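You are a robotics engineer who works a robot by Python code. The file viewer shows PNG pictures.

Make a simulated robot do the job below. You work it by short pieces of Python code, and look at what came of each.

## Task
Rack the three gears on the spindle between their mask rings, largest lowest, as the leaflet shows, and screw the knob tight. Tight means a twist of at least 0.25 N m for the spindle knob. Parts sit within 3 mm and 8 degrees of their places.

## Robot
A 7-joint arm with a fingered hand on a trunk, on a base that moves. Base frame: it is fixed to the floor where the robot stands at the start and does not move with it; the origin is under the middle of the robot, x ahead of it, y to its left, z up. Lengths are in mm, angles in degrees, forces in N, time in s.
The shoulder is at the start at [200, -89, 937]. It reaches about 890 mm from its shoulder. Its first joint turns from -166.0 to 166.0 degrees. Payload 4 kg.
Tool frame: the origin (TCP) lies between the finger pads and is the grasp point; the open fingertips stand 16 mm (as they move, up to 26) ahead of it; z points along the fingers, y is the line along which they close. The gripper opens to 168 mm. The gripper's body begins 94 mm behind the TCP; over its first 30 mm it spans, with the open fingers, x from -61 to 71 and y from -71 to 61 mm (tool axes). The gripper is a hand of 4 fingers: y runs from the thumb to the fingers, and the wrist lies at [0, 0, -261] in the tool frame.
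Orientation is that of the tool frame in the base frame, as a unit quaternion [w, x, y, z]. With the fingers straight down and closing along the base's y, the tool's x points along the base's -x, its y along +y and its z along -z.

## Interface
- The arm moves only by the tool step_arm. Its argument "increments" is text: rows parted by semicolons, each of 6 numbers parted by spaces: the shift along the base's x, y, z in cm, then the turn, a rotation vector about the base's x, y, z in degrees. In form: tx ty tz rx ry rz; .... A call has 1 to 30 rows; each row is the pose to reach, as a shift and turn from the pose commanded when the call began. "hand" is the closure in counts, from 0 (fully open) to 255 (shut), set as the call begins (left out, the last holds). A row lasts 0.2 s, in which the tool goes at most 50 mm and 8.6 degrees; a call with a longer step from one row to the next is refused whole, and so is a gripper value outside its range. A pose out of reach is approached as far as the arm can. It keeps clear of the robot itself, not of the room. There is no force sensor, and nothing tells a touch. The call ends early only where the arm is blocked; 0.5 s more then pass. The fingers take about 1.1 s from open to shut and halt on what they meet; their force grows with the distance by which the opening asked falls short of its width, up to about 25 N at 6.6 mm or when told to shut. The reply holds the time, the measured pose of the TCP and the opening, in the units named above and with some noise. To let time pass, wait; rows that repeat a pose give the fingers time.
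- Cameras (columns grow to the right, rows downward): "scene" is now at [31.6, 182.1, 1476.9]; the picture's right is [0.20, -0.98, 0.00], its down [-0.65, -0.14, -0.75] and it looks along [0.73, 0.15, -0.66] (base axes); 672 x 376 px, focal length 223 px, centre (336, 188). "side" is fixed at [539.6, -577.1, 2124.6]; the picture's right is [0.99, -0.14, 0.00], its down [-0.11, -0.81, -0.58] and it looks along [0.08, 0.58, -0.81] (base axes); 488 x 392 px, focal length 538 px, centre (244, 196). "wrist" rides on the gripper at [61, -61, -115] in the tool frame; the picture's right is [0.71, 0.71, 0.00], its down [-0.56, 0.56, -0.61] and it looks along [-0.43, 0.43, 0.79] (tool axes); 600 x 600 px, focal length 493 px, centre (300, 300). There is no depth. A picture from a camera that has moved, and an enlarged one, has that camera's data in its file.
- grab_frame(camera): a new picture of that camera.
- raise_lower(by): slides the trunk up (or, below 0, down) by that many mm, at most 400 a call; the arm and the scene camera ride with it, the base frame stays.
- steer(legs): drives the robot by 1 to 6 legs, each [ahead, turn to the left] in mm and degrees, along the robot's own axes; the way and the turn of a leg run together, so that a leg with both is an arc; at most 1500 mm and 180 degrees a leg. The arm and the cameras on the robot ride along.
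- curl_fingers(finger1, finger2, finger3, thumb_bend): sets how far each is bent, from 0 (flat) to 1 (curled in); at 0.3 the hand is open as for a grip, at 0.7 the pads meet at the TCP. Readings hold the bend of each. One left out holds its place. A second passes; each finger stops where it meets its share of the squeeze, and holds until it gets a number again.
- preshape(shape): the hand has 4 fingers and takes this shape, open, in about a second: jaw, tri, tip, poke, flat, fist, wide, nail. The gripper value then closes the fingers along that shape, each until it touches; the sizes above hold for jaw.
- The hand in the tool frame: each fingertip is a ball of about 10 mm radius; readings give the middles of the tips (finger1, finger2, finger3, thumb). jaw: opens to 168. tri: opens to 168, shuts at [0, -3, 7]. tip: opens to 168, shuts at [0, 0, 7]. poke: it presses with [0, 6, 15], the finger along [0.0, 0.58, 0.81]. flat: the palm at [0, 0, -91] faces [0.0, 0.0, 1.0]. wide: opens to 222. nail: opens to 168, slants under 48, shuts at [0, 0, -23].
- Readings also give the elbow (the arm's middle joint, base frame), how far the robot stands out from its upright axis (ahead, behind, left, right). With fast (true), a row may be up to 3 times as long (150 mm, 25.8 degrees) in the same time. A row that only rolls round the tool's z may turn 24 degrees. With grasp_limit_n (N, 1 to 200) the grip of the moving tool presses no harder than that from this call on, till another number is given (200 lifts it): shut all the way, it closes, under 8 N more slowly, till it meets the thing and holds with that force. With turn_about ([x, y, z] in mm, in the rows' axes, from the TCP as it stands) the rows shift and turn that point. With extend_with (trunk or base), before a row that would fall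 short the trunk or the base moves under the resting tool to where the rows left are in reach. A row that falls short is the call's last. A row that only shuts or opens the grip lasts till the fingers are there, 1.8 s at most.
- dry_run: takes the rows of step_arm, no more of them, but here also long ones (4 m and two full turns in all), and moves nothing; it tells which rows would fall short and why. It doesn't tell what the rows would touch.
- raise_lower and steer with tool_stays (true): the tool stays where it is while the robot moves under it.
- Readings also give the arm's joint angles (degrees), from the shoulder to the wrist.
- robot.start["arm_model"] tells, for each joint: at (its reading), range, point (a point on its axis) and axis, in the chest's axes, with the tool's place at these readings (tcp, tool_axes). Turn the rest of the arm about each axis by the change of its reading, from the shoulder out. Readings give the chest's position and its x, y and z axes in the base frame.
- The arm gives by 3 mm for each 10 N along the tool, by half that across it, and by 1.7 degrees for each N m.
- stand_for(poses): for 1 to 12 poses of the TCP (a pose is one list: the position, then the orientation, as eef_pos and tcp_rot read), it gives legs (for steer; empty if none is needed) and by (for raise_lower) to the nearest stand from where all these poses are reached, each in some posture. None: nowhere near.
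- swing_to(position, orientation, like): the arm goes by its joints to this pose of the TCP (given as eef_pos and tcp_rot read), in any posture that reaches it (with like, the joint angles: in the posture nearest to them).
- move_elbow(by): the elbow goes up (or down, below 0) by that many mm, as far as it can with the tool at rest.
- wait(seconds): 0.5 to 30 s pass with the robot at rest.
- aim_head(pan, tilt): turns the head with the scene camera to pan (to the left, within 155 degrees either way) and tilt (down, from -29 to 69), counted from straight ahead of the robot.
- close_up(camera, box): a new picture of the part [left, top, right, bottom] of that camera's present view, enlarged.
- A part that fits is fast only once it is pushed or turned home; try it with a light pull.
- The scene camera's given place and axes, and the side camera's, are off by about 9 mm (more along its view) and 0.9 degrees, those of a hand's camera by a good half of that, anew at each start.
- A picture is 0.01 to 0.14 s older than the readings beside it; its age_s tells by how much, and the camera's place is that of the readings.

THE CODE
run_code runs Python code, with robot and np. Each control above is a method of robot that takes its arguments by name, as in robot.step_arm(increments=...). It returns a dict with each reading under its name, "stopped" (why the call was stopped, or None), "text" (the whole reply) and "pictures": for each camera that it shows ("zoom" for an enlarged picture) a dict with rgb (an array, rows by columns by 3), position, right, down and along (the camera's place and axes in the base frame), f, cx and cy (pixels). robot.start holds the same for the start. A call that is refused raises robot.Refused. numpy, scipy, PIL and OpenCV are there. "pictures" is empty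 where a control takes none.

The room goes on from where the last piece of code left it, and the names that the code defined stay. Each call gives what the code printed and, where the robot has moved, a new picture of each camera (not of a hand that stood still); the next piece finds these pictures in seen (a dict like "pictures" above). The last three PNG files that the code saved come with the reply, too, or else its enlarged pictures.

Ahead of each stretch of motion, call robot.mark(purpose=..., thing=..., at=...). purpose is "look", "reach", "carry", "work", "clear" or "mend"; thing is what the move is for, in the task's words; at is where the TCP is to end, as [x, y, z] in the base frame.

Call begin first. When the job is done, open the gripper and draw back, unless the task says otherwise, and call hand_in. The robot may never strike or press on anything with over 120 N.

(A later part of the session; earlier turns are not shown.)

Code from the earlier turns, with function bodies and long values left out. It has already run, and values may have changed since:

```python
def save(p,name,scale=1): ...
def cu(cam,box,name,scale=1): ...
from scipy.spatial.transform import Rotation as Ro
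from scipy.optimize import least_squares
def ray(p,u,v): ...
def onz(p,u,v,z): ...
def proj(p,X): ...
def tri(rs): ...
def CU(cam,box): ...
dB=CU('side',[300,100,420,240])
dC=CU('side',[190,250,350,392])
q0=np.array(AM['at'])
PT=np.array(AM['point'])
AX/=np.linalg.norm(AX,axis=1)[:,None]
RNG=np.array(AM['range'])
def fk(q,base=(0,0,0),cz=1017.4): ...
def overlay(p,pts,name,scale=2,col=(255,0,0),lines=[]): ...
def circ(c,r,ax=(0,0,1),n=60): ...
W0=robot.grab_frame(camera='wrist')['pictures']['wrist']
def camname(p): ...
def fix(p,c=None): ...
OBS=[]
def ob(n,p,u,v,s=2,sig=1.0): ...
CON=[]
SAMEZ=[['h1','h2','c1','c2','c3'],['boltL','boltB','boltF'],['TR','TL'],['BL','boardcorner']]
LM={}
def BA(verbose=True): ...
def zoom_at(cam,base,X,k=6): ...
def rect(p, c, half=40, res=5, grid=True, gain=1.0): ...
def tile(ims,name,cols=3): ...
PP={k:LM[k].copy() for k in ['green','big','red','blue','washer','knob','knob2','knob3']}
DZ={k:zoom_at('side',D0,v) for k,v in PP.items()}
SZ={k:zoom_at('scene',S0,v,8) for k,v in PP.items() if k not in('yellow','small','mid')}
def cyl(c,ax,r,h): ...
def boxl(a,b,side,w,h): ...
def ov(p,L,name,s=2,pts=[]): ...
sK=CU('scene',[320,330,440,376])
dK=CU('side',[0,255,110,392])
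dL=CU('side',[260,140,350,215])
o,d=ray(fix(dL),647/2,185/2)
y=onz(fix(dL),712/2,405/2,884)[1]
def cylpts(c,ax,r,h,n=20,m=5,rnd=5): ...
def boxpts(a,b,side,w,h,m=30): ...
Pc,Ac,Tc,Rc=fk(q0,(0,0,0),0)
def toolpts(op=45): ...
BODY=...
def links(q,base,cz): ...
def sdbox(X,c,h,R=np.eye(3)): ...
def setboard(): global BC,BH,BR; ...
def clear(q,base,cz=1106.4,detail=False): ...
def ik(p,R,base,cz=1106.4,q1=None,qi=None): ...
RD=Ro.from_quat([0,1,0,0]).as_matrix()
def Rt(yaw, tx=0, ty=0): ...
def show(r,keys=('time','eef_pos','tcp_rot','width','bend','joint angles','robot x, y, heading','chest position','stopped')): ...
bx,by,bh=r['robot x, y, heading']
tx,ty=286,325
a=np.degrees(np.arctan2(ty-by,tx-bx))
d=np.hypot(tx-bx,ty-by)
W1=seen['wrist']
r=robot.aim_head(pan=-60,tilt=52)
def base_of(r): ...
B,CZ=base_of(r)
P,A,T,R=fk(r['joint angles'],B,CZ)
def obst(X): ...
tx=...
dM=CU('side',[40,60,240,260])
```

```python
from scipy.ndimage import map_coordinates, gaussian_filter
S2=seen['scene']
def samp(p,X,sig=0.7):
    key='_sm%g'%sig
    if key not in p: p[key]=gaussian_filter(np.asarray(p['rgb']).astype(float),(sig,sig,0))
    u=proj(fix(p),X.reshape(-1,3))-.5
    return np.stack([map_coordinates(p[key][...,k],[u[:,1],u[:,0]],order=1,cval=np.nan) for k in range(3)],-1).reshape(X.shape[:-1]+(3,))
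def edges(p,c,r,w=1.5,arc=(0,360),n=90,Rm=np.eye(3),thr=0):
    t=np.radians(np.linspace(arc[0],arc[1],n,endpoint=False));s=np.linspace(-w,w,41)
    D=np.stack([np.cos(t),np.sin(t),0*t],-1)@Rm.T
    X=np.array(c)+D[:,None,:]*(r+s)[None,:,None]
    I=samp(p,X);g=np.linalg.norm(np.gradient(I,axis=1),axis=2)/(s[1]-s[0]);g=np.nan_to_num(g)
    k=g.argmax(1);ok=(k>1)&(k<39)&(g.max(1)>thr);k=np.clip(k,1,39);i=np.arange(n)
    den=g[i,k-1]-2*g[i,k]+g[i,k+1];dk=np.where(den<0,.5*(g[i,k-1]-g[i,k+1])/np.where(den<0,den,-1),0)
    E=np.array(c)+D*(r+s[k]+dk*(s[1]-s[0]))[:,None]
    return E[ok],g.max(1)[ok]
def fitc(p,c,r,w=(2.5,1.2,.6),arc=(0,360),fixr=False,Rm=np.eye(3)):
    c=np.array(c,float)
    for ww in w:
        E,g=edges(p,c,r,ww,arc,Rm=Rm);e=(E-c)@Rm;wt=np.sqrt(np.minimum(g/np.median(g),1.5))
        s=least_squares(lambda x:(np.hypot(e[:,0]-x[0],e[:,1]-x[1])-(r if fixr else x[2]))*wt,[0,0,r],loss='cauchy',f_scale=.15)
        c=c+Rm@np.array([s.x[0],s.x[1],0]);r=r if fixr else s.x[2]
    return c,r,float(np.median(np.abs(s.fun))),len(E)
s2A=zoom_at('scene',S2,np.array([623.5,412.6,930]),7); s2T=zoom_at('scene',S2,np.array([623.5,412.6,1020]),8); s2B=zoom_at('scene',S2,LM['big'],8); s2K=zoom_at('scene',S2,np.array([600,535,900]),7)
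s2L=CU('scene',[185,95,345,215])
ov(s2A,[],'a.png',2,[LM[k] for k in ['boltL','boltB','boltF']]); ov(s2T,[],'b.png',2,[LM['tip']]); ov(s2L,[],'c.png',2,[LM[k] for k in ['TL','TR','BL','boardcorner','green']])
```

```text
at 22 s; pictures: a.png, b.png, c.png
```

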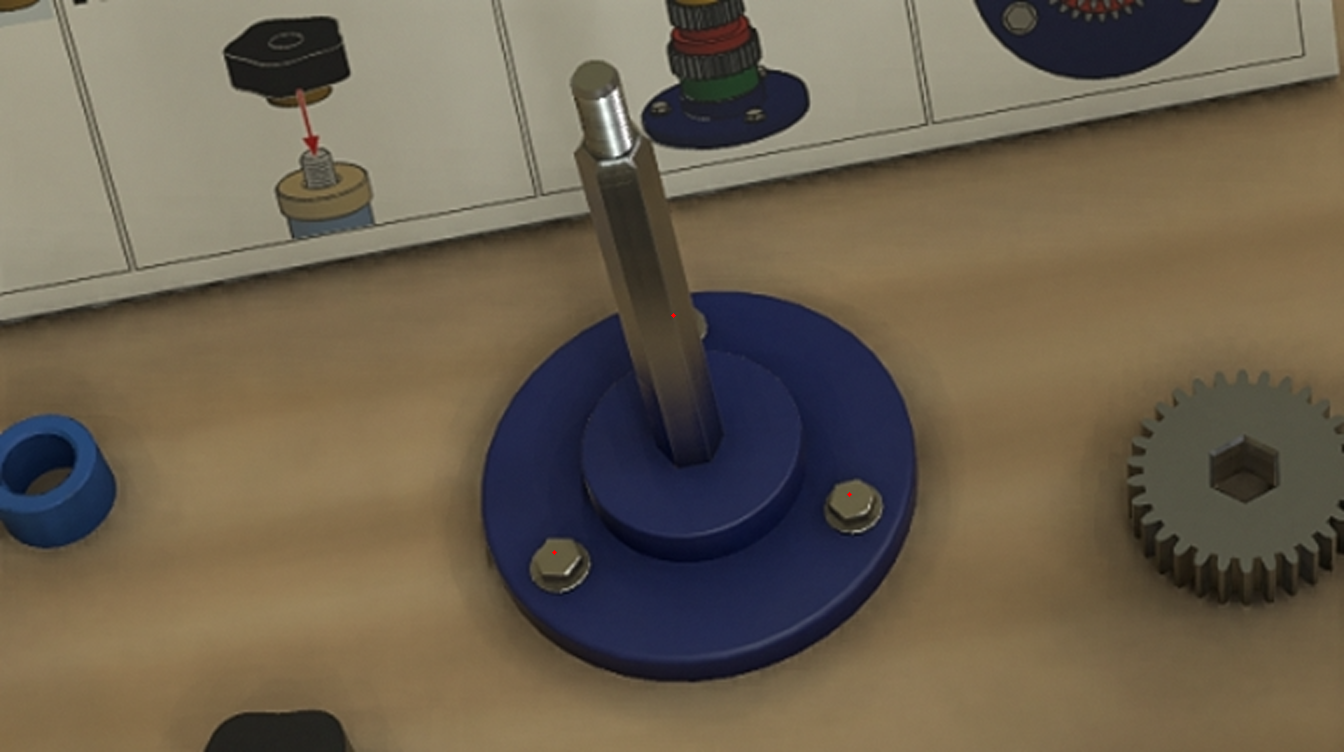

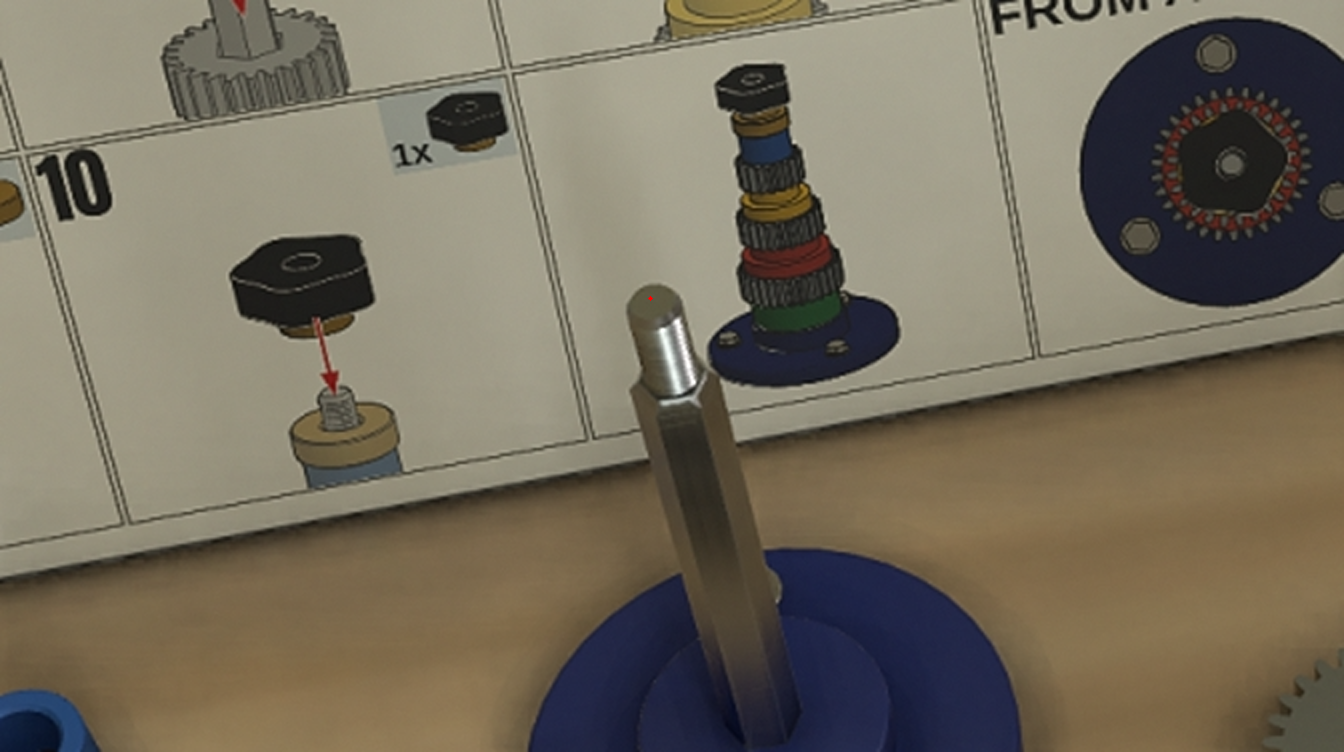

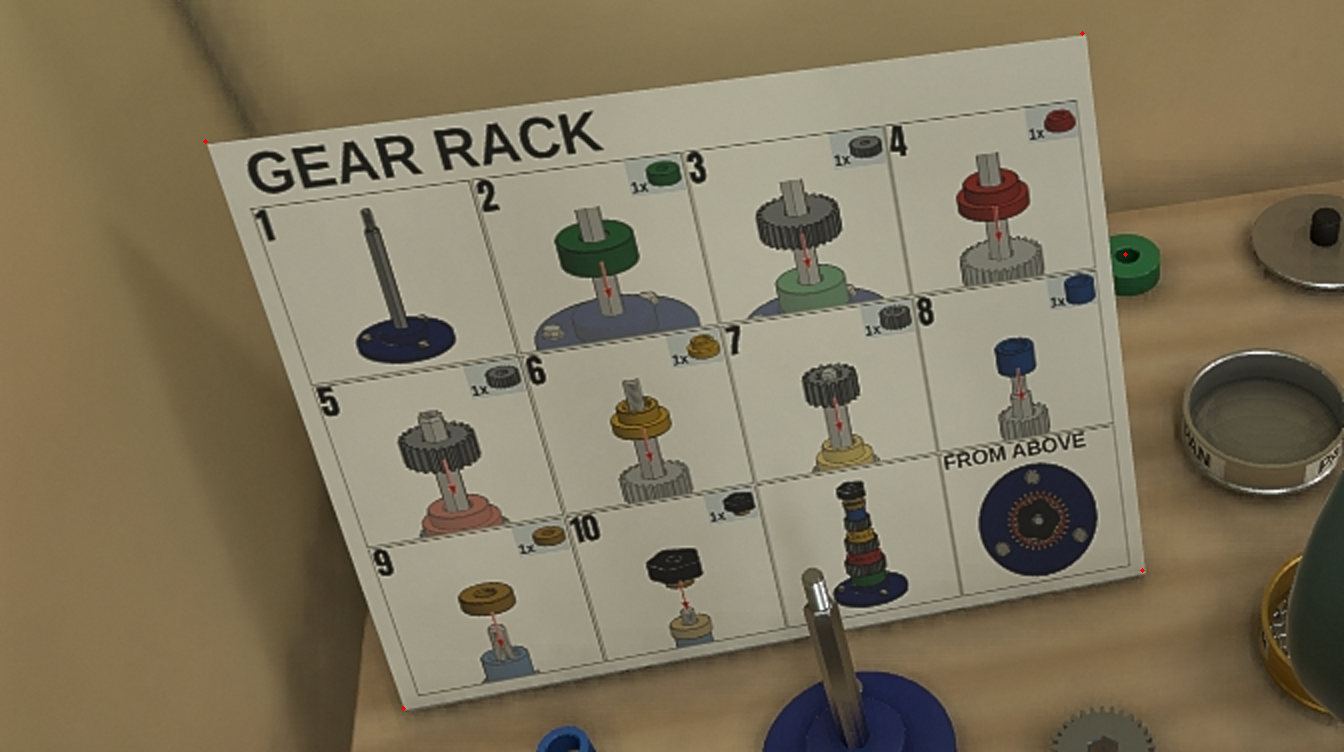

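```python
ob('boltL',s2A,558,555);ob('boltF',s2A,852,497);ob('tip',s2A,595,78);ob('tip',s2T,654,303);ob('big',s2A,1244,468)
ob('TL',s2L,206,142);ob('TR',s2L,1083,35);ob('BL',s2L,405,709);ob('boardcorner',s2L,1143,571)
def autoob(n,p,r,sig=.6,**k):
    c,rr,e,m=fitc(p,LM[n],r,**k);u=proj(fix(p),c);OBS[:]=[o for o in OBS if not(o[0]==n and o[1] is p)];OBS.append((n,p,u[0],u[1],sig));print(n,camname(p),c-LM[n],round(rr,2),round(e,2),m)
ob('h1',W1,256,206,1);ob('h2',W1,385.5,315.5,1);ob('washer',W1,139.5,176,1);ob('c1',W1,222,209,1);ob('c2',W1,381,337,1);ob('knob2',W1,121,320,1);ob('big',W1,415.5,416.5,1)
ob('blue',s2A,45,464)
P,A,T,R=fk(r['joint angles'],B,CZ);P+=np.array(r['eef_pos'])-T
ob('cap5_1',dM,484,346);CON.append(('cap5_1',P[4].copy(),A[4].copy(),1.));ob('cap6_1',dM,494,566,sig=1.5);CON.append(('cap6_1',P[5].copy(),A[5].copy(),1.))
BA(); setboard()
```

```text
scene [ 5.08  2.58 11.54 -0.37  0.16 -0.6 ] [2.23 1.73 1.51 0.15 0.16 0.17]
side [-4.19  3.25  7.35 -0.15 -0.39  0.54] [2.68 2.57 3.21 0.11 0.12 0.22]
wrist [ 0.55  0.44 -5.19 -0.49  0.15 -0.1 ] [1.29 1.45 1.6  0.19 0.18 0.21]
BL [703.15 650.46 888.03] [2.2  2.4  2.43] [0.65 0.17 0.48]
TL [ 852.98  652.5  1146.19] [2.69 2.53 1.87] [0.84 0.81 0.8 ]
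TR [ 857.74  235.62 1145.98] [1.69 1.76 1.85] [0.63 0.57 0.45]
big [588.74 285.23 898.48] [0.95 1.19 2.  ] [0.48 0.24 0.31 0.5 ]
blue [650.21 561.08 901.6 ] [1.89 2.07 2.58] [0.84 1.64 1.31]
boardcorner [708.93 233.76 888.07] [1.2  1.38 2.4 ] [0.85 0.51 0.51]
boltB [660.88 411.66 897.94] [1.41 1.66 2.13] [0.5  0.83]
boltF [601.51 376.9  897.93] [1.14 1.41 2.12] [0.22 0.66 0.28]
boltL [601.02 445.67 897.92] [1.34 1.6  2.13] [0.12 0.55 0.24]
c1 [552.19  17.97 891.94] [0.95 0.84 1.83] [0.59 0.36 0.58 0.59]
c2 [550.74 188.35 891.98] [0.92 1.1  1.84] [0.89 0.34 0.52 0.91]
c3 [515.41  17.93 891.9 ] [0.91 0.85 1.83] [0.21 0.72 0.53]
cap3 [ 220.4  -145.58 1017.25] [1.41 2.87 1.  ] [0.89]
cap3a [ 179.94  -34.83 1017.23] [1.42 2.68 1.  ] [0.96]
cap4 [ 209.06 -139.46 1281.93] [1.29 2.56 1.  ] [0.28]
cap4a [ 177.29  -48.43 1282.02] [1.46 2.65 0.99] [0.41]
cap5 [ 405.58  -15.99 1315.44] [0.7  0.81 1.13] [0.04 0.3 ]
cap5_1 [ 433.07   57.51 1401.36] [0.89 1.39 2.99] [0.26]
cap6_1 [ 424.92  -18.47 1337.92] [1.41 1.2  0.97] [0.83]
cap6a [ 450.56   37.83 1249.21] [1.23 1.17 0.9 ] [0.]
cap6b [ 477.47  -37.1  1249.23] [0.79 1.34 1.  ] [0.15]
green [977.1  181.95 900.72] [2.05 2.08 2.97] [0.13 0.11]
h1 [533.9   33.14 891.99] [0.9  0.85 1.83] [0.86 0.26 0.73 0.87]
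h2 [532.68 172.59 891.98] [0.88 1.06 1.84] [0.57 0.08 1.02 0.65]
knob [554.81 511.5  904.05] [1.75 2.01 2.4 ] [0.21 0.4 ]
knob2 [677.45  20.69 903.01] [1.3  1.04 2.21] [0.29 0.22 0.28]
knob3 [ 590.74 -195.22  902.98] [1.53 1.11 1.99] [0.16 0.33]
legFL [531.32 637.57   0.11] [5.27 5.65 2.98] [1.39 1.51]
red [ 568.02 -119.16  899.82] [1.33 0.96 1.96] [0.07 0.15]
tip [ 620.63  411.48 1044.52] [1.35 1.5  1.7 ] [0.53 0.35 0.88 0.17]
washer [572.71 -35.26 891.01] [1.14 0.83 1.94] [0.55 0.66 1.22 0.27 1.33]
at 22 s; pictures: none, as the robot has not moved
```

```python
from scipy.spatial.transform import Slerp
from scipy.interpolate import PchipInterpolator
for z in (920,950):
    for (u,v),(u2,v2) in [((604,313),(632,104)),((674,638),(714,460))]:
        b=onz(fix(dC),u/2,v/2,z); print(z,b,tri([ray(fix(dC),u2/2,v2/2),(b,np.array([0,0,1.]))]))
def Rq(q): return Ro.from_quat([q[1],q[2],q[3],q[0]]).as_matrix()
def qR(R): x=Ro.from_matrix(R).as_quat(); return [float(x[3]),float(x[0]),float(x[1]),float(x[2])]
CMD={'p':np.array(r['eef_pos'],float),'R':Rq(r['tcp_rot'])}; LAST=r
def yaw_of(R):
    M=R@RD.T; return np.degrees(np.arctan2(M[1,0],M[0,0]))
def plan(wps,v=42,w=7.5,ease=True,smooth=True):
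    # wps: list of (pos,R); smooth path from the commanded pose, evenly timed rows
    Ps=[CMD['p']]+[np.array(p,float) for p,_ in wps];Rs=[CMD['R']]+[R for _,R in wps]
    Rr=Ro.from_matrix(np.array(Rs))
    seg=[max(np.linalg.norm(Ps[i+1]-Ps[i])/v,np.degrees((Rr[i+1]*Rr[i].inv()).magnitude())/w,1e-3) for i in range(len(wps))]
    t=np.r_[0,np.cumsum(seg)];tt=np.linspace(0,t[-1],400)
    Pp=PchipInterpolator(t,np.array(Ps))(tt) if smooth and len(wps)>1 else np.stack([np.interp(tt,t,np.array(Ps)[:,k]) for k in range(3)],1)
    Rp=Slerp(t,Rr)(np.clip(tt,0,t[-1]))
    ds=np.maximum(np.linalg.norm(np.diff(Pp,axis=0),axis=1)/v,np.degrees((Rp[1:]*Rp[:-1].inv()).magnitude())/w)
    S=np.r_[0,np.cumsum(ds+1e-9)];Ltot=S[-1]
    n=max(1,int(np.ceil(Ltot)))
    if ease and Ltot>1.5:
        n=int(np.ceil(Ltot+1.0));st=np.ones(n);st[0]=.55;st[-1]=.45
    else: st=np.ones(n)
    s=np.cumsum(st)/st.sum()*Ltot;ti=np.clip(np.interp(s,S,tt),0,t[-1])
    Pq=np.stack([np.interp(ti,tt,Pp[:,k]) for k in range(3)],1);Rq_=Slerp(t,Rr)(ti).as_matrix()
    return list(zip(Pq,Rq_))
def rowtxt(rows):
    return '; '.join(' '.join('%.4f'%x for x in np.r_[(p-CMD['p'])/10,Ro.from_matrix(R@CMD['R'].T).as_rotvec(degrees=True)]) for p,R in rows)
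def run(rows,quiet=False,**kw):
    global LAST
    for i in range(0,len(rows),30):
        ch=rows[i:i+30];r=robot.step_arm(increments=rowtxt(ch),**kw);LAST=r
        if r['stopped']:
            print('STOPPED',r['text']);CMD['p']=np.array(r['eef_pos'],float);CMD['R']=Rq(r['tcp_rot']);return r
        CMD['p'],CMD['R']=ch[-1][0].copy(),ch[-1][1].copy()
    if not quiet: status(r)
    return r
def status(r):
    B_,cz=base_of(r);e=Ro.from_matrix(Rq(r['tcp_rot'])@CMD['R'].T).as_rotvec(degrees=True)
    print('t',r['time'],'pos',r['eef_pos'],'err',np.array(r['eef_pos'])-CMD['p'],'roterr',e,'w',r['width'],'bend',r['bend'],'q',r['joint angles'],'cz',cz,'\n tips',r['fingertips'],clear(r['joint angles'],B_,cz,True)[:3])
def simpath(rows,dq=0):
    B_,cz=base_of(LAST);q=np.array(LAST['joint angles']);J1=fk(q,B_,cz)[0][0]
    for p,R in rows:
        az=np.degrees(np.arctan2(p[1]-J1[1],p[0]-J1[0]));d=np.hypot(*(p-J1)[:2])
        q,e=ik(p,R,B_,cz,q1=B_[2]-az+dq+max(0,(560-d)*.2),qi=q);print(p,np.round(q),round(e,1),clear(q,B_,cz,True)[:2])
rows=plan([([700,95,1075],Rt(20)),([890,115,1030],Rt(38)),([977,180,975],Rt(45))])
simpath(rows,10); print(robot.dry_run(increments=rowtxt(rows))['text'])
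```

```text
920 [707.47 -67.67 920.  ] (array([ 707.01,  -67.52, 1111.6 ]), [0.5, 0.5])
920 [ 708.58 -209.52  920.  ] (array([ 707.99, -209.25, 1112.36]), [0.6, 0.6])
950 [703.16 -80.39 950.  ] (array([ 702.72,  -80.24, 1136.79]), [0.5, 0.5])
950 [ 704.24 -218.68  950.  ] (array([ 703.67, -218.41, 1137.53]), [0.6, 0.6])
[ 483.14   13.97 1076.69] [ 159.  -69.   -7.  110.   -0.   77. -135.] 0.0 [(217.1, (0, 'spindle')), (266.7, (0, 'left'))]
[ 519.68   32.86 1076.6 ] [ 153.  -69.   -7.  110.   -0.   77. -132.] 0.0 [(216.7, (0, 'spindle')), (249.8, (6, 'prop'))]
[ 556.93   50.32 1076.43] [ 146.  -67.   -6.  110.   -0.   77. -130.] 0.0 [(216.4, (0, 'spindle')), (221.3, (6, 'prop'))]
[ 594.97   65.96 1076.17] [ 138.  -64.   -5.  109.   -0.   77. -128.] 0.0 [(197.2, (6, 'prop')), (206.7, (6, 'board'))]
[ 633.86   79.32 1075.81] [ 129.  -58.   -4.  107.   -0.   77. -128.] 0.0 [(172.8, (6, 'board')), (182.1, (6, 'prop'))]
[ 673.61   89.89 1075.36] [ 120.  -51.   -1.  105.   -0.   77. -130.] 0.0 [(141.9, (6, 'board')), (156.1, (6, 'prop'))]
[ 714.08   97.08 1074.43] [ 110.  -42.    2.  101.   -0.   77. -133.] 0.0 [(114.5, (6, 'board')), (146.8, (6, 'prop'))]
[ 754.67  101.27 1069.42] [ 101.  -32.    6.   97.   -0.   77. -137.] 0.0 [(95.2, (6, 'board')), (144.4, (6, 'prop'))]
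[ 794.77  104.13 1060.75] [  92.  -22.   12.   92.   -0.   76. -142.] 0.0 [(81.0, (6, 'board')), (143.5, (6, 'prop'))]
[ 834.23  107.11 1049.52] [  84.  -14.   18.   85.   -0.   77. -146.] 0.0 [(63.0, (6, 'board')), (140.6, (1, 'spindle'))]
[ 872.92  111.76 1036.39] [  82.  -14.   26.   76.   -0.   78. -148.] 0.0 [(57.8, (6, 'board')), (134.1, (1, 'spindle'))]
[ 909.63  122.01 1021.35] [  80.  -14.   34.   67.   -0.   79. -149.] 0.0 [(56.8, (6, 'board')), (105.6, (6, 'back'))]
[ 940.21  142.72 1003.45] [  77.  -13.   40.   60.   -0.   80. -149.] 0.0 [(58.4, (6, 'board')), (74.8, (6, 'back'))]
[966.19 168.04 984.1 ] [  74.  -13.   46.   54.   -0.   80. -148.] 0.0 [(48.8, (6, 'back')), (66.0, (6, 'board'))]
[977. 180. 975.] [  73.  -13.   49.   51.   -0.   80. -148.] 0.0 [(38.0, (6, 'back')), (64.9, (4, 'back'))]
every row is in reach
fingertips at the last pose, as now bent (base frame): [[911.0, 115.0, 968.0], [911.0, 246.0, 968.0], [1042.0, 246.0, 968.0], [1042.0, 115.0, 968.0]]
at 22 s; pictures: scene, wrist, side
```

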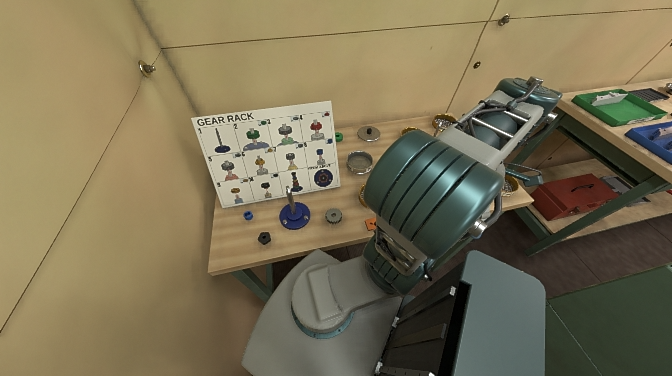

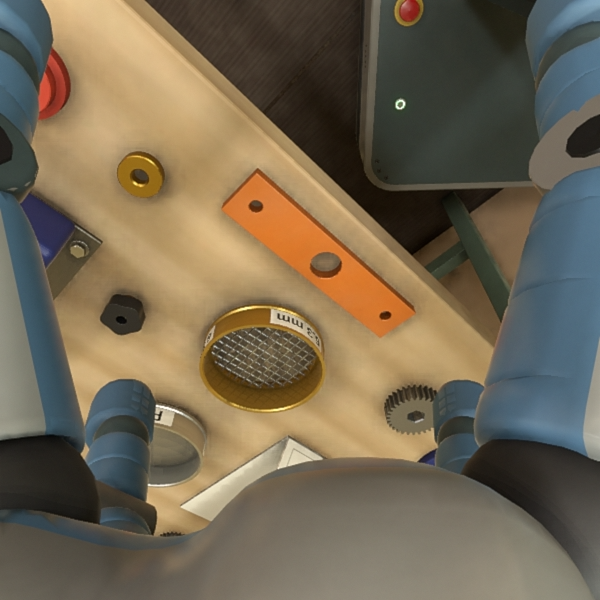

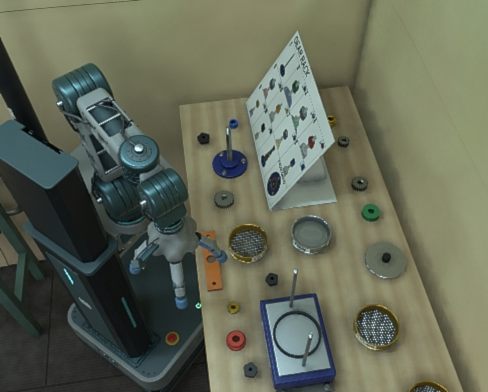

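```python
_ob0=obst
def obst(X):
    o=_ob0(X)
    o['rod']=np.minimum(*[np.hypot(np.maximum(np.hypot(X[:,0]-705,X[:,1]-y)-8,0),np.maximum(X[:,2]-1130,0)) for y in(-73,-213)])
    return o
robot.mark(purpose='reach',thing='green mask ring',at=[977,182,911])
r=run(rows,hand=135)
```

```text
t 25.3 pos [974.8, 181.5, 974.3] err [-2.2  1.5 -0.7] roterr [0.02 0.26 0.03] w 78.0 bend [0.51, 0.51, 0.51, 0.51] q [76.0, -17.2, 49.3, 50.6, 0.1, 80.3, -147.3] cz 1104.2 
 tips [[48.9, 0.9, 6.4], [0.4, 49.3, 7.6], [-49.1, 0.5, 6.4], [0.3, -48.3, 6.6]] [(38.9, (6, 'back')), (65.6, (4, 'back')), (70.3, (3, 'board'))]
at 25 s; pictures: scene, wrist, side
```

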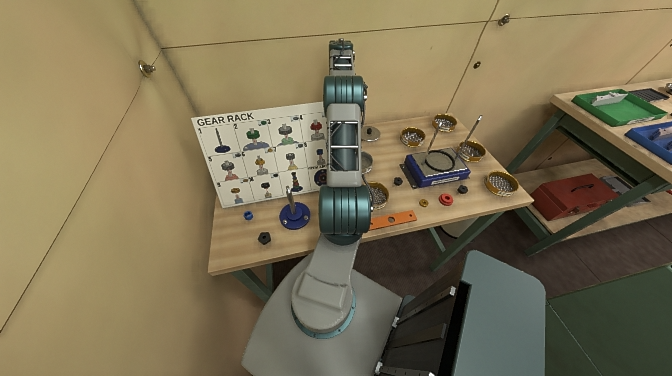

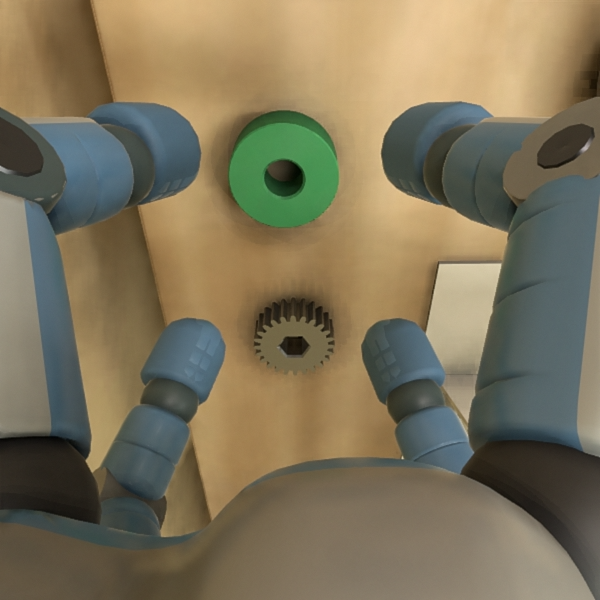

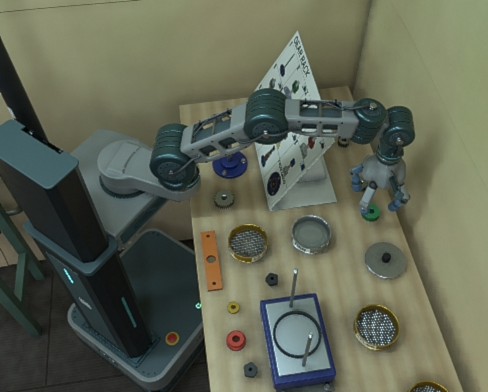

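```python
W2=robot.grab_frame(camera='wrist'); print(W2.get('eef_pos'),W2['text']); W2=W2['pictures']['wrist']
w2g=zoom_at('wrist',W2,LM['green'],3); w2m=zoom_at('wrist',W2,PP['mid'],4)
dN=CU('side',[340,90,420,230])
for p in (w2g,DZ['green'],SZ['green']): print(fitc(p,LM['green'],23.7,w=(4,2,1,.6)))
tile([rect(w2g,LM['green']),rect(w2m,np.array([975,282,900]))],'a.png',2); save(dN,'b.png',2)
```

```text
None taken
(array([981.74, 182.1 , 900.72]), np.float64(23.162929355744186), 0.1235700380371878, 90)
(array([977.98, 181.18, 900.72]), np.float64(23.8611224805282), 0.10062502037110758, 87)
(array([976.46, 181.39, 900.72]), np.float64(23.806589335714104), 0.17133711077834737, 77)
at 25 s; pictures: a.png, b.png
```

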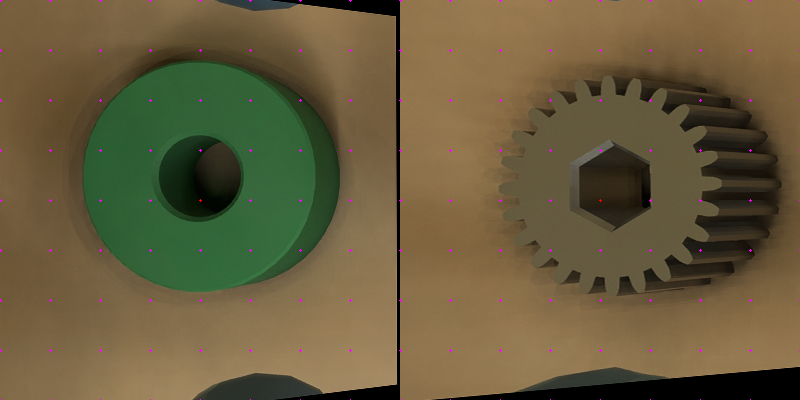

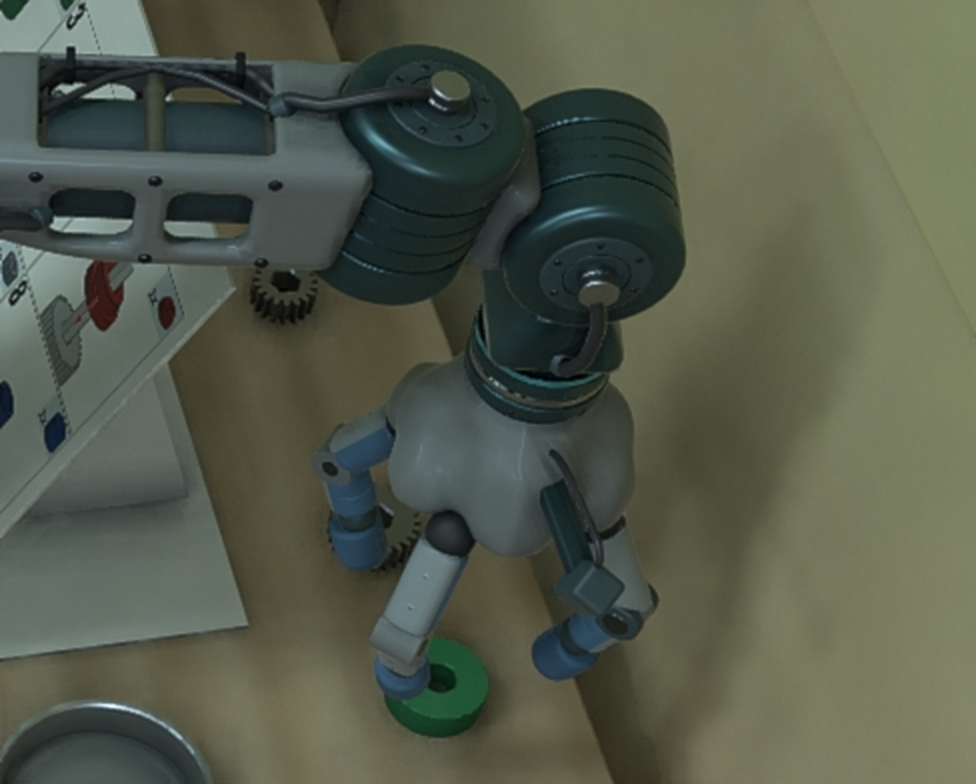

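```python
autoob('green',w2g,23.3,w=(5,2,1,.6),sig=1.5);autoob('green',DZ['green'],23.7);
LM['mid']=np.array([977,281,900.])
def obr(n,p,c,px,py,half=40,res=5,sig=1.):
    X=np.array([c[0]+half-py/res,c[1]+half-px/res,c[2]]);u=proj(fix(p),X);OBS.append((n,p,u[0],u[1],sig))
obr('mid',w2m,[975,282,900],210.5,185.5,sig=1.5);ob('mid',dB,489,460)
ob('standc',W2,439,262,1);ob('standc',dL,824,643);ob('standc',dN,247,625)
r=LAST;B,CZ=base_of(r);P,A,T,R=fk(r['joint angles'],B,CZ);print(T-r['eef_pos']);P+=np.array(r['eef_pos'])-T
ob('cap5_2',dN,450,88);CON.append(('cap5_2',P[4].copy(),A[4].copy(),1.));ob('cap6_2',dN,599,294);CON.append(('cap6_2',P[5].copy(),A[5].copy(),1.))
SAMEZ.append(['mid','big']);SAMEZ[3].append('standc')
BA(); setboard()
```

```text
green wrist [4.62 0.15 0.  ] 23.15 0.13 90
green side [ 0.88 -0.77  0.  ] 23.86 0.11 87
[ 0.87 -1.55 -0.88]
scene [ 3.47  2.32 10.77 -0.52  0.14 -0.62] [1.82 1.28 1.16 0.12 0.12 0.1 ]
side [-5.53  1.3   5.47 -0.24 -0.31  0.58] [2.24 2.41 1.93 0.11 0.1  0.09]
wrist [ 1.86  0.14 -4.96 -0.37  0.1   0.01] [1.12 1.27 1.51 0.18 0.16 0.15]
BL [705.25 655.19 882.31] [1.16 1.35 1.85] [0.39 0.25 0.7 ]
TL [ 854.96  656.01 1143.45] [1.24 1.46 1.67] [0.57 0.6  1.04]
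TR [ 859.42  237.5  1143.3 ] [1.07 1.06 1.64] [0.62 0.37 0.15]
big [589.06 287.1  895.26] [0.73 0.72 1.57] [0.44 0.51 0.15 0.68]
blue [651.45 564.64 897.22] [1.23 1.24 2.23] [1.05 1.68 1.43]
boardcorner [710.82 235.87 882.44] [0.98 0.96 1.82] [1.27 1.62 0.71]
boltB [661.92 414.32 893.98] [0.94 0.95 1.67] [0.45 0.84]
boltF [602.27 379.27 894.  ] [0.73 0.79 1.66] [0.31 0.49 0.04]
boltL [601.78 448.41 893.97] [0.78 0.86 1.67] [0.34 0.51 0.18]
c1 [552.05  18.77 889.37] [0.85 0.73 1.36] [0.73 0.27 0.81 1.04]
c2 [550.64 189.85 889.41] [0.84 0.81 1.36] [1.42 0.23 0.59 1.04]
c3 [515.18  18.8  889.34] [0.83 0.74 1.36] [0.34 0.81 0.83]
cap3 [ 220.24 -145.48 1017.26] [1.31 2.6  1.  ] [0.63]
cap3a [ 179.35  -33.91 1017.2 ] [1.44 2.54 1.  ] [1.52]
cap4 [ 208.59 -138.67 1281.96] [1.25 2.37 1.  ] [0.59]
cap4a [ 176.85  -47.79 1281.97] [1.42 2.58 0.99] [0.23]
cap5 [ 405.35  -14.93 1314.99] [0.67 0.82 1.09] [0.35 0.12]
cap5_1 [ 433.09   57.22 1402.87] [0.84 1.39 2.89] [0.39]
cap5_2 [ 912.52  194.81 1296.36] [0.82 0.99 1.92] [0.58]
cap6_1 [ 424.74  -18.35 1338.04] [1.44 1.25 0.99] [1.19]
cap6_2 [ 966.38  136.07 1235.25] [0.99 1.81 0.99] [0.36]
cap6a [ 449.79   39.27 1248.82] [1.22 1.13 0.88] [0.18]
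cap6b [ 477.24  -36.66 1249.22] [0.75 1.33 0.99] [0.1]
green [980.66 183.59 895.61] [0.77 0.86 2.07] [0.13 1.05 0.31 0.65]
h1 [533.66  34.03 889.42] [0.82 0.73 1.36] [1.2  0.25 0.36 1.19]
h2 [532.48 174.07 889.43] [0.81 0.8  1.36] [1.08 0.3  0.43 0.69]
knob [555.68 514.94 899.75] [1.16 1.23 1.98] [0.15 0.29]
knob2 [678.12  21.39 899.84] [1.09 0.84 1.75] [0.25 0.02 0.2 ]
knob3 [ 590.76 -195.16  900.5 ] [1.08 0.94 1.5 ] [0.13 0.28]
legFL [528.63 637.29  -0.08] [5.34 5.51 2.98] [1.39 1.73]
mid [976.93 283.21 895.25] [0.69 1.07 1.61] [0.07 0.31]
red [ 568.01 -118.87  897.27] [1.03 0.86 1.49] [0.09 0.19]
standc [901.   236.45 882.15] [0.82 0.97 1.83] [2.21 1.16 1.02]
tip [ 621.44  413.9  1041.77] [0.76 0.88 1.48] [0.23 0.39 0.7  0.32]
washer [572.82 -34.76 888.17] [0.95 0.73 1.46] [0.51 0.51 1.12 0.33 1.94]
at 25 s; pictures: none, as the robot has not moved
```

```python
def zscan(p,c,r,z0,z1,half=55):
    o=np.array(fix(p)['position']);a=np.degrees(np.arctan2(o[1]-c[1],o[0]-c[0]));t=np.radians(np.linspace(a-half,a+half,40));zs=np.arange(z0,z1,.1)
    X=np.stack(np.broadcast_arrays(c[0]+r*np.cos(t)[:,None],c[1]+r*np.sin(t)[:,None],zs[None,:]),-1)
    I=np.nanmean(samp(p,X),0);g=np.linalg.norm(np.gradient(I,axis=0),axis=1)*10
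    from scipy.signal import find_peaks
    k,_=find_peaks(g,height=g.max()*.15);return [(round(float(zs[i]),1),round(float(g[i]))) for i in k]
for p in (w2g,DZ['green'],SZ['green']):
    c,rr,e,m=fitc(p,LM['green'],23.6);print(camname(p),c,rr,zscan(p,c,23.7,870,900))
for p in (SZ['blue'],DZ['blue']):
    c,rr,e,m=fitc(p,LM['blue'],13.2);print('blue',camname(p),c,rr,zscan(p,c,rr,870,900))
for p in (SZ['washer'],DZ['washer'],W0):
    c,rr,e,m=fitc(p,LM['washer'],14.8,w=(1.5,.8,.5));print('washer',camname(p),c,rr,zscan(p,c,15,870,892))
```

```text
wrist [980.56 183.69 895.61] 23.634117732291212 [(879.2, 42), (895.3, 24)]
side [980.74 183.41 895.61] 23.973466300594755 [(878.4, 35), (895.1, 23)]
scene [980.05 183.02 895.61] 23.915489691184547 [(878.5, 46), (895.3, 26)]
blue scene [651.27 565.4  897.22] 13.442580934449541 [(877.2, 10), (880.5, 49), (897.2, 30)]
blue side [652.81 565.03 897.22] 13.405670679016165 [(876.8, 8), (880.6, 43), (897.2, 29)]
washer scene [572.36 -34.96 888.17] 14.922606566091481 [(880.5, 36), (888.2, 61), (889.8, 34)]
washer side [572.87 -35.01 888.17] 14.372617055256656 [(873.6, 5), (874.5, 5), (879.9, 22), (887.6, 25), (888.0, 23), (889.0, 9), (890.9, 4)]
washer wrist [573.01 -33.95 888.17] 14.750510421389823 [(881.2, 43), (888.4, 72), (890.5, 41)]
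at 25 s; pictures: none, as the robot has not moved
```

```python
def err(): return np.array(LAST['eef_pos'])-CMD['p']
def rerr(): return Rq(LAST['tcp_rot'])@CMD['R'].T
tg=np.array([980.6,183.6,898.0])
rows=plan([(tg-err(),Rt(45))],v=25)
simpath(rows[-2:],12)
r=run(rows)
W3=robot.grab_frame(camera='wrist')['pictures']['wrist']
print(fitc(W3,LM['green'],23.5))
dO=CU('side',[330,130,420,230]); save(dO,'a.png',2)
```

```text
[982.15 181.86 907.28] [  75.  -16.   54.   56.   -0.   70. -147.] 0.0 [(28.8, (3, 'board')), (32.9, (6, 'back'))]
[982.8 182.1 898.7] [  75.  -16.   55.   56.   -0.   69. -147.] 0.0 [(22.9, (3, 'board')), (32.2, (6, 'back'))]
t 26.7 pos [981.3, 182.6, 898.8] err [-1.5  0.5  0.1] roterr [-0.04  0.11  0.03] w 78.0 bend [0.51, 0.51, 0.51, 0.51] q [78.2, -20.3, 55.4, 54.6, -0.1, 70.0, -146.3] cz 1103.7 
 tips [[48.9, 0.9, 6.4], [0.4, 49.3, 7.6], [-49.1, 0.5, 6.4], [0.3, -48.3, 6.6]] [(20.2, (3, 'board')), (34.7, (6, 'back')), (51.0, (4, 'board'))]
(array([981.45, 183.35, 895.61]), np.float64(23.83829591605338), 0.14799181074104492, 87)
at 27 s; pictures: scene, wrist, side, a.png
```

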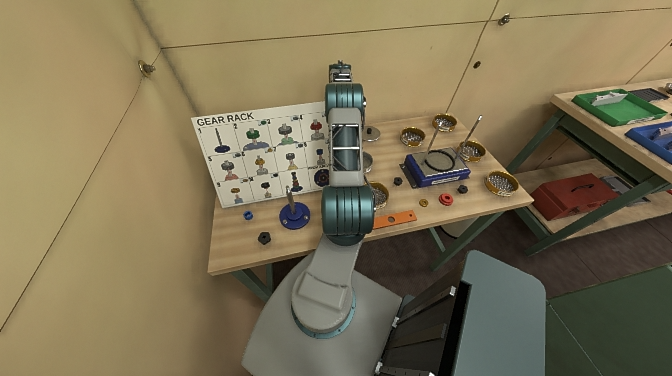

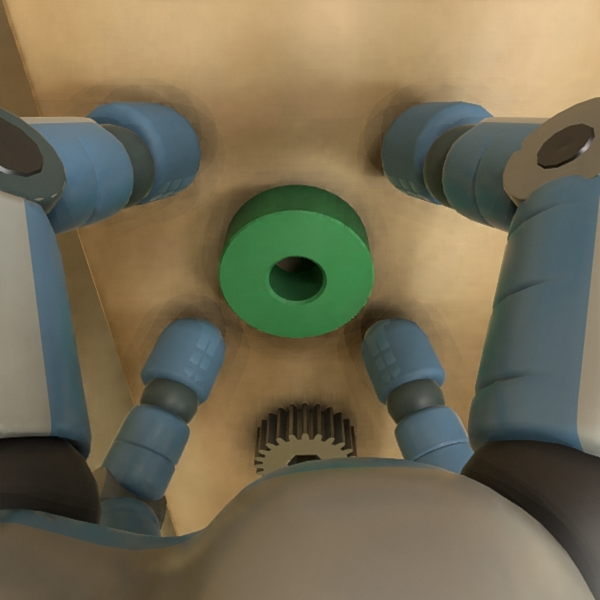

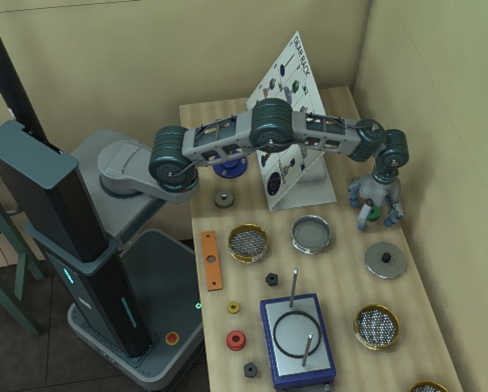

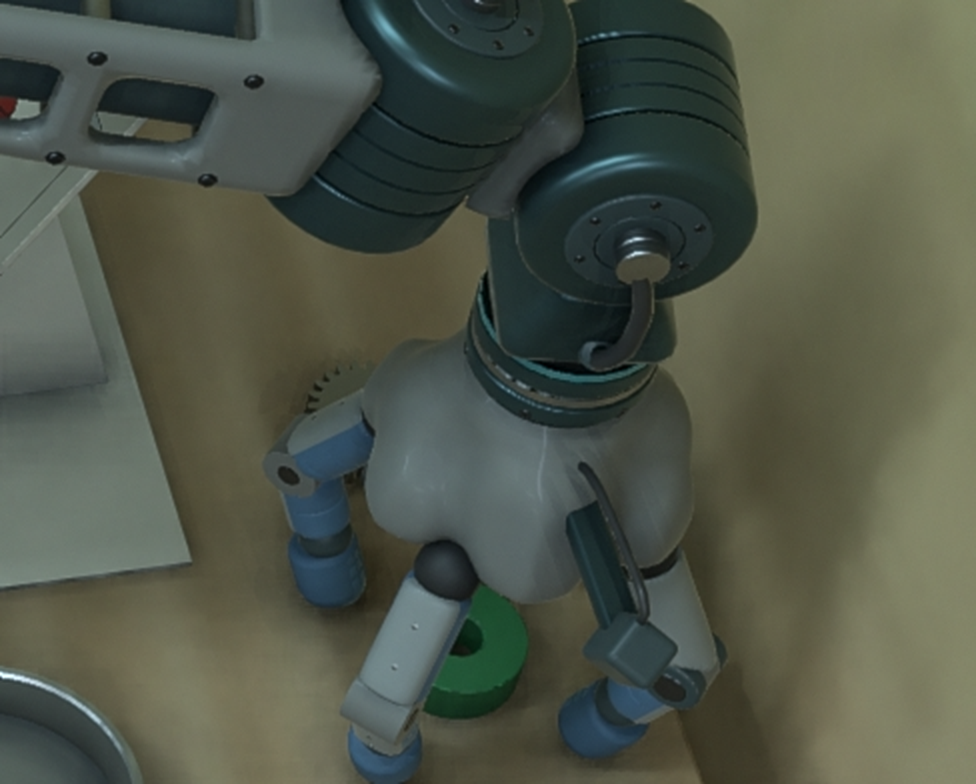

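```python
autoob('green',W3,23.7,sig=1.0)
r=run([(CMD['p']+[0,0.6,-1.0],CMD['R'])]*2,hand=255,grasp_limit_n=12)
W4=robot.grab_frame(camera='wrist')['pictures']['wrist']
print(fitc(W4,LM['green'],23.7))
```

```text
green wrist [ 0.79 -0.23  0.  ] 23.84 0.15 87
t 27.5 pos [981.9, 183.6, 897.9] err [-0.9  0.9  0.2] roterr [ 0.04 -0.11  0.03] w 56.1 bend [0.56, 0.56, 0.56, 0.57] q [78.2, -20.3, 55.5, 54.7, 0.0, 69.9, -146.2] cz 1103.7 
 tips [[38.4, 0.1, 6.5], [0.5, 38.0, 6.8], [-38.3, -0.2, 6.9], [-0.2, -38.0, 6.7]] [(19.3, (3, 'board')), (35.0, (6, 'back')), (50.6, (4, 'board'))]
(array([981.35, 182.14, 895.61]), np.float64(23.684072906313222), 0.11614450580565439, 89)
at 27 s; pictures: scene, wrist, side
```

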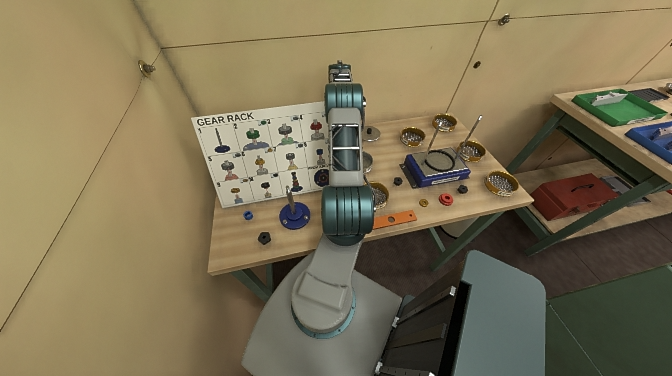

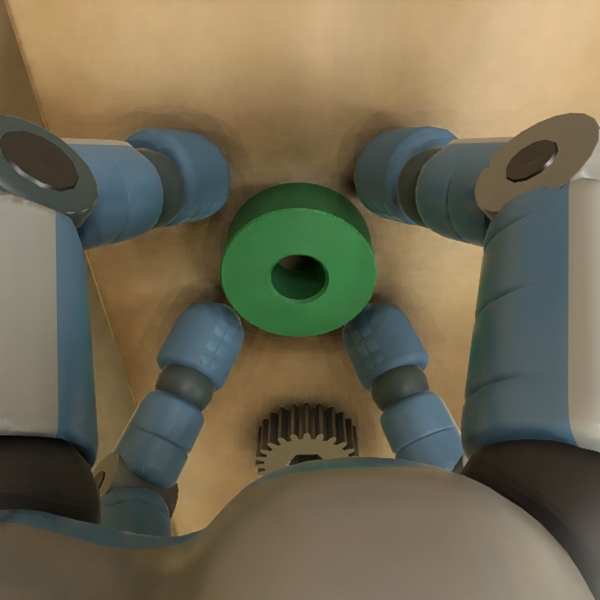

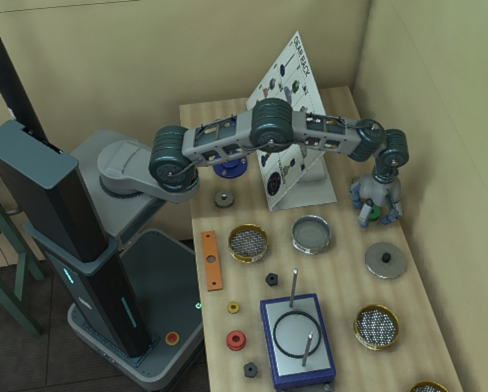

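```python
r=robot.wait(seconds=0.5); LAST=r; status(r)
dO=CU('side',[345,185,400,235]); save(dO,'a.png',2)
```

```text
t 28.0 pos [982.5, 183.2, 898.9] err [-0.3  0.5  1.2] roterr [ 0.04 -0.11  0.03] w 39.4 bend [0.59, 0.59, 0.6, 0.61] q [78.2, -20.3, 55.4, 54.6, 0.0, 69.9, -146.2] cz 1103.7 
 tips [[32.4, -0.6, 7.3], [0.0, 31.8, 7.5], [-30.9, 0.3, 7.4], [0.4, -30.4, 8.2]] [(20.2, (3, 'board')), (34.5, (6, 'back')), (50.9, (4, 'board'))]
at 28 s; pictures: scene, wrist, side, a.png
```

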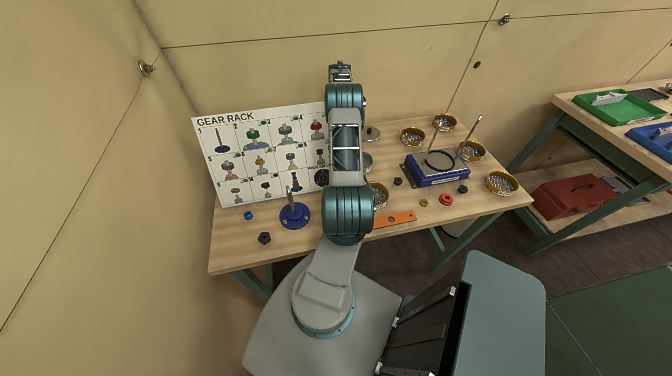

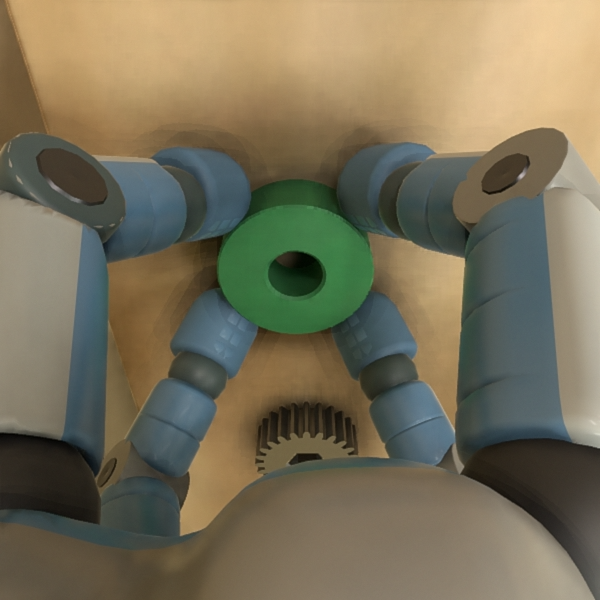

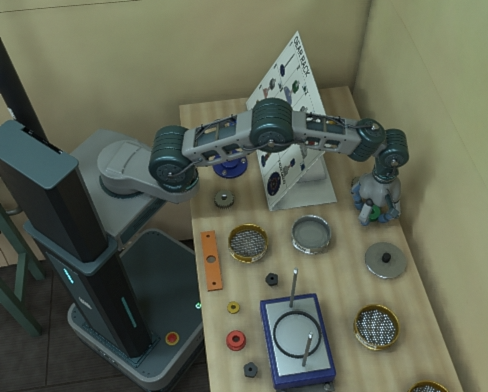

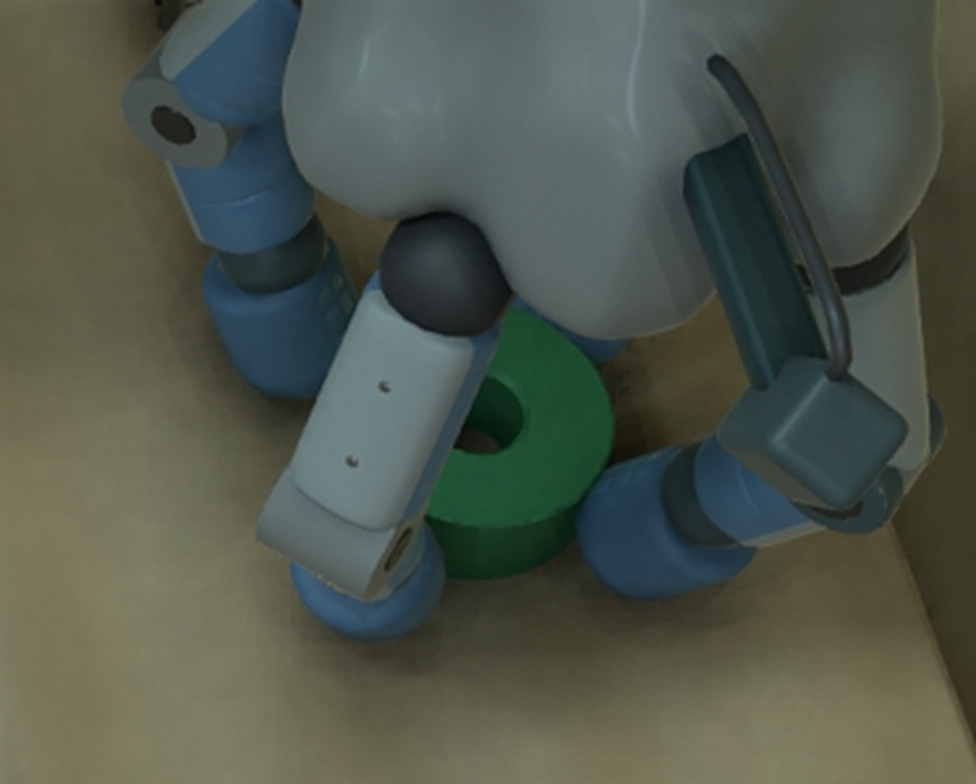

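```python
def toolpts(op=45):
    H=[circ([0,0,z],r,(0,0,1),25)[:-1] for z,r in [(-91,55),(-105,63),(-120,63),(-135,60),(-150,48),(-165,36),(-190,36),(-205,40),(-225,40)]]
    H.append(np.array([[63+a,-63+b,-122+c] for a in(-14,14) for b in(-14,14) for c in(-14,14)]))
    for d in [(1,0),(0,1),(-1,0),(0,-1)]:
        for r,z,w in [(47,-100,14),(60,-72,13),(54+op*.42,-45,14),(27+op*.72,-19,12),(op,12,11)]:
            H.append(circ([d[0]*r,d[1]*r,z],w,(0,0,1),9)[:-1])
    return np.vstack(H)
BODY[6]=toolpts(45)@Rc.T+Tc
SP=np.array([621.4,413.9,1042.])
rows=plan([([978,176,935],Rt(45)),([900,115,1010],Rt(45)),([760,135,1070],Rt(45)),([650,280,1082],Rt(45)),([SP[0],SP[1],1076],Rt(45))])
simpath(rows,12); print(robot.dry_run(increments=rowtxt(rows))['text'])
```

```text
[980.98 179.66 919.6 ] [  75.  -16.   54.   54.   -0.   73. -148.] 0.0 [(33.9, (6, 'back')), (35.6, (3, 'board'))]
[969.08 164.95 954.42] [  77.  -16.   49.   54.   -0.   76. -149.] 0.0 [(45.8, (6, 'back')), (62.8, (3, 'board'))]
[946.72 141.   977.87] [  79.  -16.   44.   58.   -0.   77. -151.] 0.0 [(68.2, (6, 'back')), (72.7, (6, 'board'))]
[918.7  120.19 997.97] [  82.  -16.   38.   65.   -0.   77. -154.] 0.0 [(69.5, (6, 'board')), (96.2, (6, 'back'))]
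[ 885.16  115.38 1019.07] [  83.  -16.   30.   74.   -0.   76. -155.] 0.0 [(57.9, (6, 'board')), (129.7, (6, 'back'))]
[ 849.57  118.3  1037.88] [  85.  -17.   22.   83.   -0.   76. -156.] 0.0 [(56.4, (6, 'board')), (132.6, (6, 'prop'))]
[ 812.92  123.38 1054.03] [  89.  -22.   14.   90.   -0.   76. -156.] 0.0 [(52.1, (6, 'board')), (127.5, (6, 'prop'))]
[ 775.36  130.88 1066.69] [  98.  -33.    8.   96.   -0.   77. -153.] 0.0 [(41.8, (6, 'board')), (118.9, (6, 'rod'))]
[ 738.81  145.87 1073.16] [ 106.  -46.    2.  101.   -0.   77. -149.] 0.0 [(49.0, (6, 'board')), (105.0, (6, 'prop'))]
[ 709.78  173.52 1076.96] [ 113.  -58.   -2.  105.   -0.   77. -143.] 0.0 [(60.8, (6, 'board')), (77.3, (6, 'prop'))]
[ 686.12  206.11 1079.57] [ 117.  -69.   -5.  108.   -0.   77. -137.] 0.0 [(76.0, (6, 'board')), (79.5, (6, 'prop'))]
[ 666.38  241.27 1081.28] [ 120.  -79.   -7.  110.   -0.   78. -129.] 0.0 [(93.7, (6, 'board')), (96.2, (6, 'prop'))]
[ 650.56  278.39 1082.  ] [ 120.  -87.   -9.  112.   -0.   78. -121.] 0.0 [(87.7, (6, 'spindle')), (107.4, (6, 'board'))]
[ 638.26  316.84 1081.51] [ 118.  -94.  -11.  113.   -0.   78. -113.] 0.0 [(53.6, (6, 'spindle')), (117.5, (6, 'board'))]
[ 628.57  355.99 1079.98] [ 114.  -98.  -11.  114.   -0.   77. -104.] 0.0 [(29.9, (6, 'spindle')), (124.8, (6, 'board'))]
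[ 622.59  395.83 1077.46] [107. -99. -12. 115.  -0.  77. -96.] 0.0 [(26.4, (6, 'spindle')), (128.3, (6, 'board'))]
[ 621.4  413.9 1076. ] [104. -99. -11. 115.  -0.  77. -93.] 0.0 [(31.2, (6, 'spindle')), (128.5, (6, 'board'))]
every row is in reach
fingertips at the last pose, as now bent (base frame): [[598.0, 392.0, 1069.0], [598.0, 437.0, 1068.0], [643.0, 436.0, 1069.0], [643.0, 393.0, 1068.0]]
at 28 s; pictures: scene, wrist, side
```

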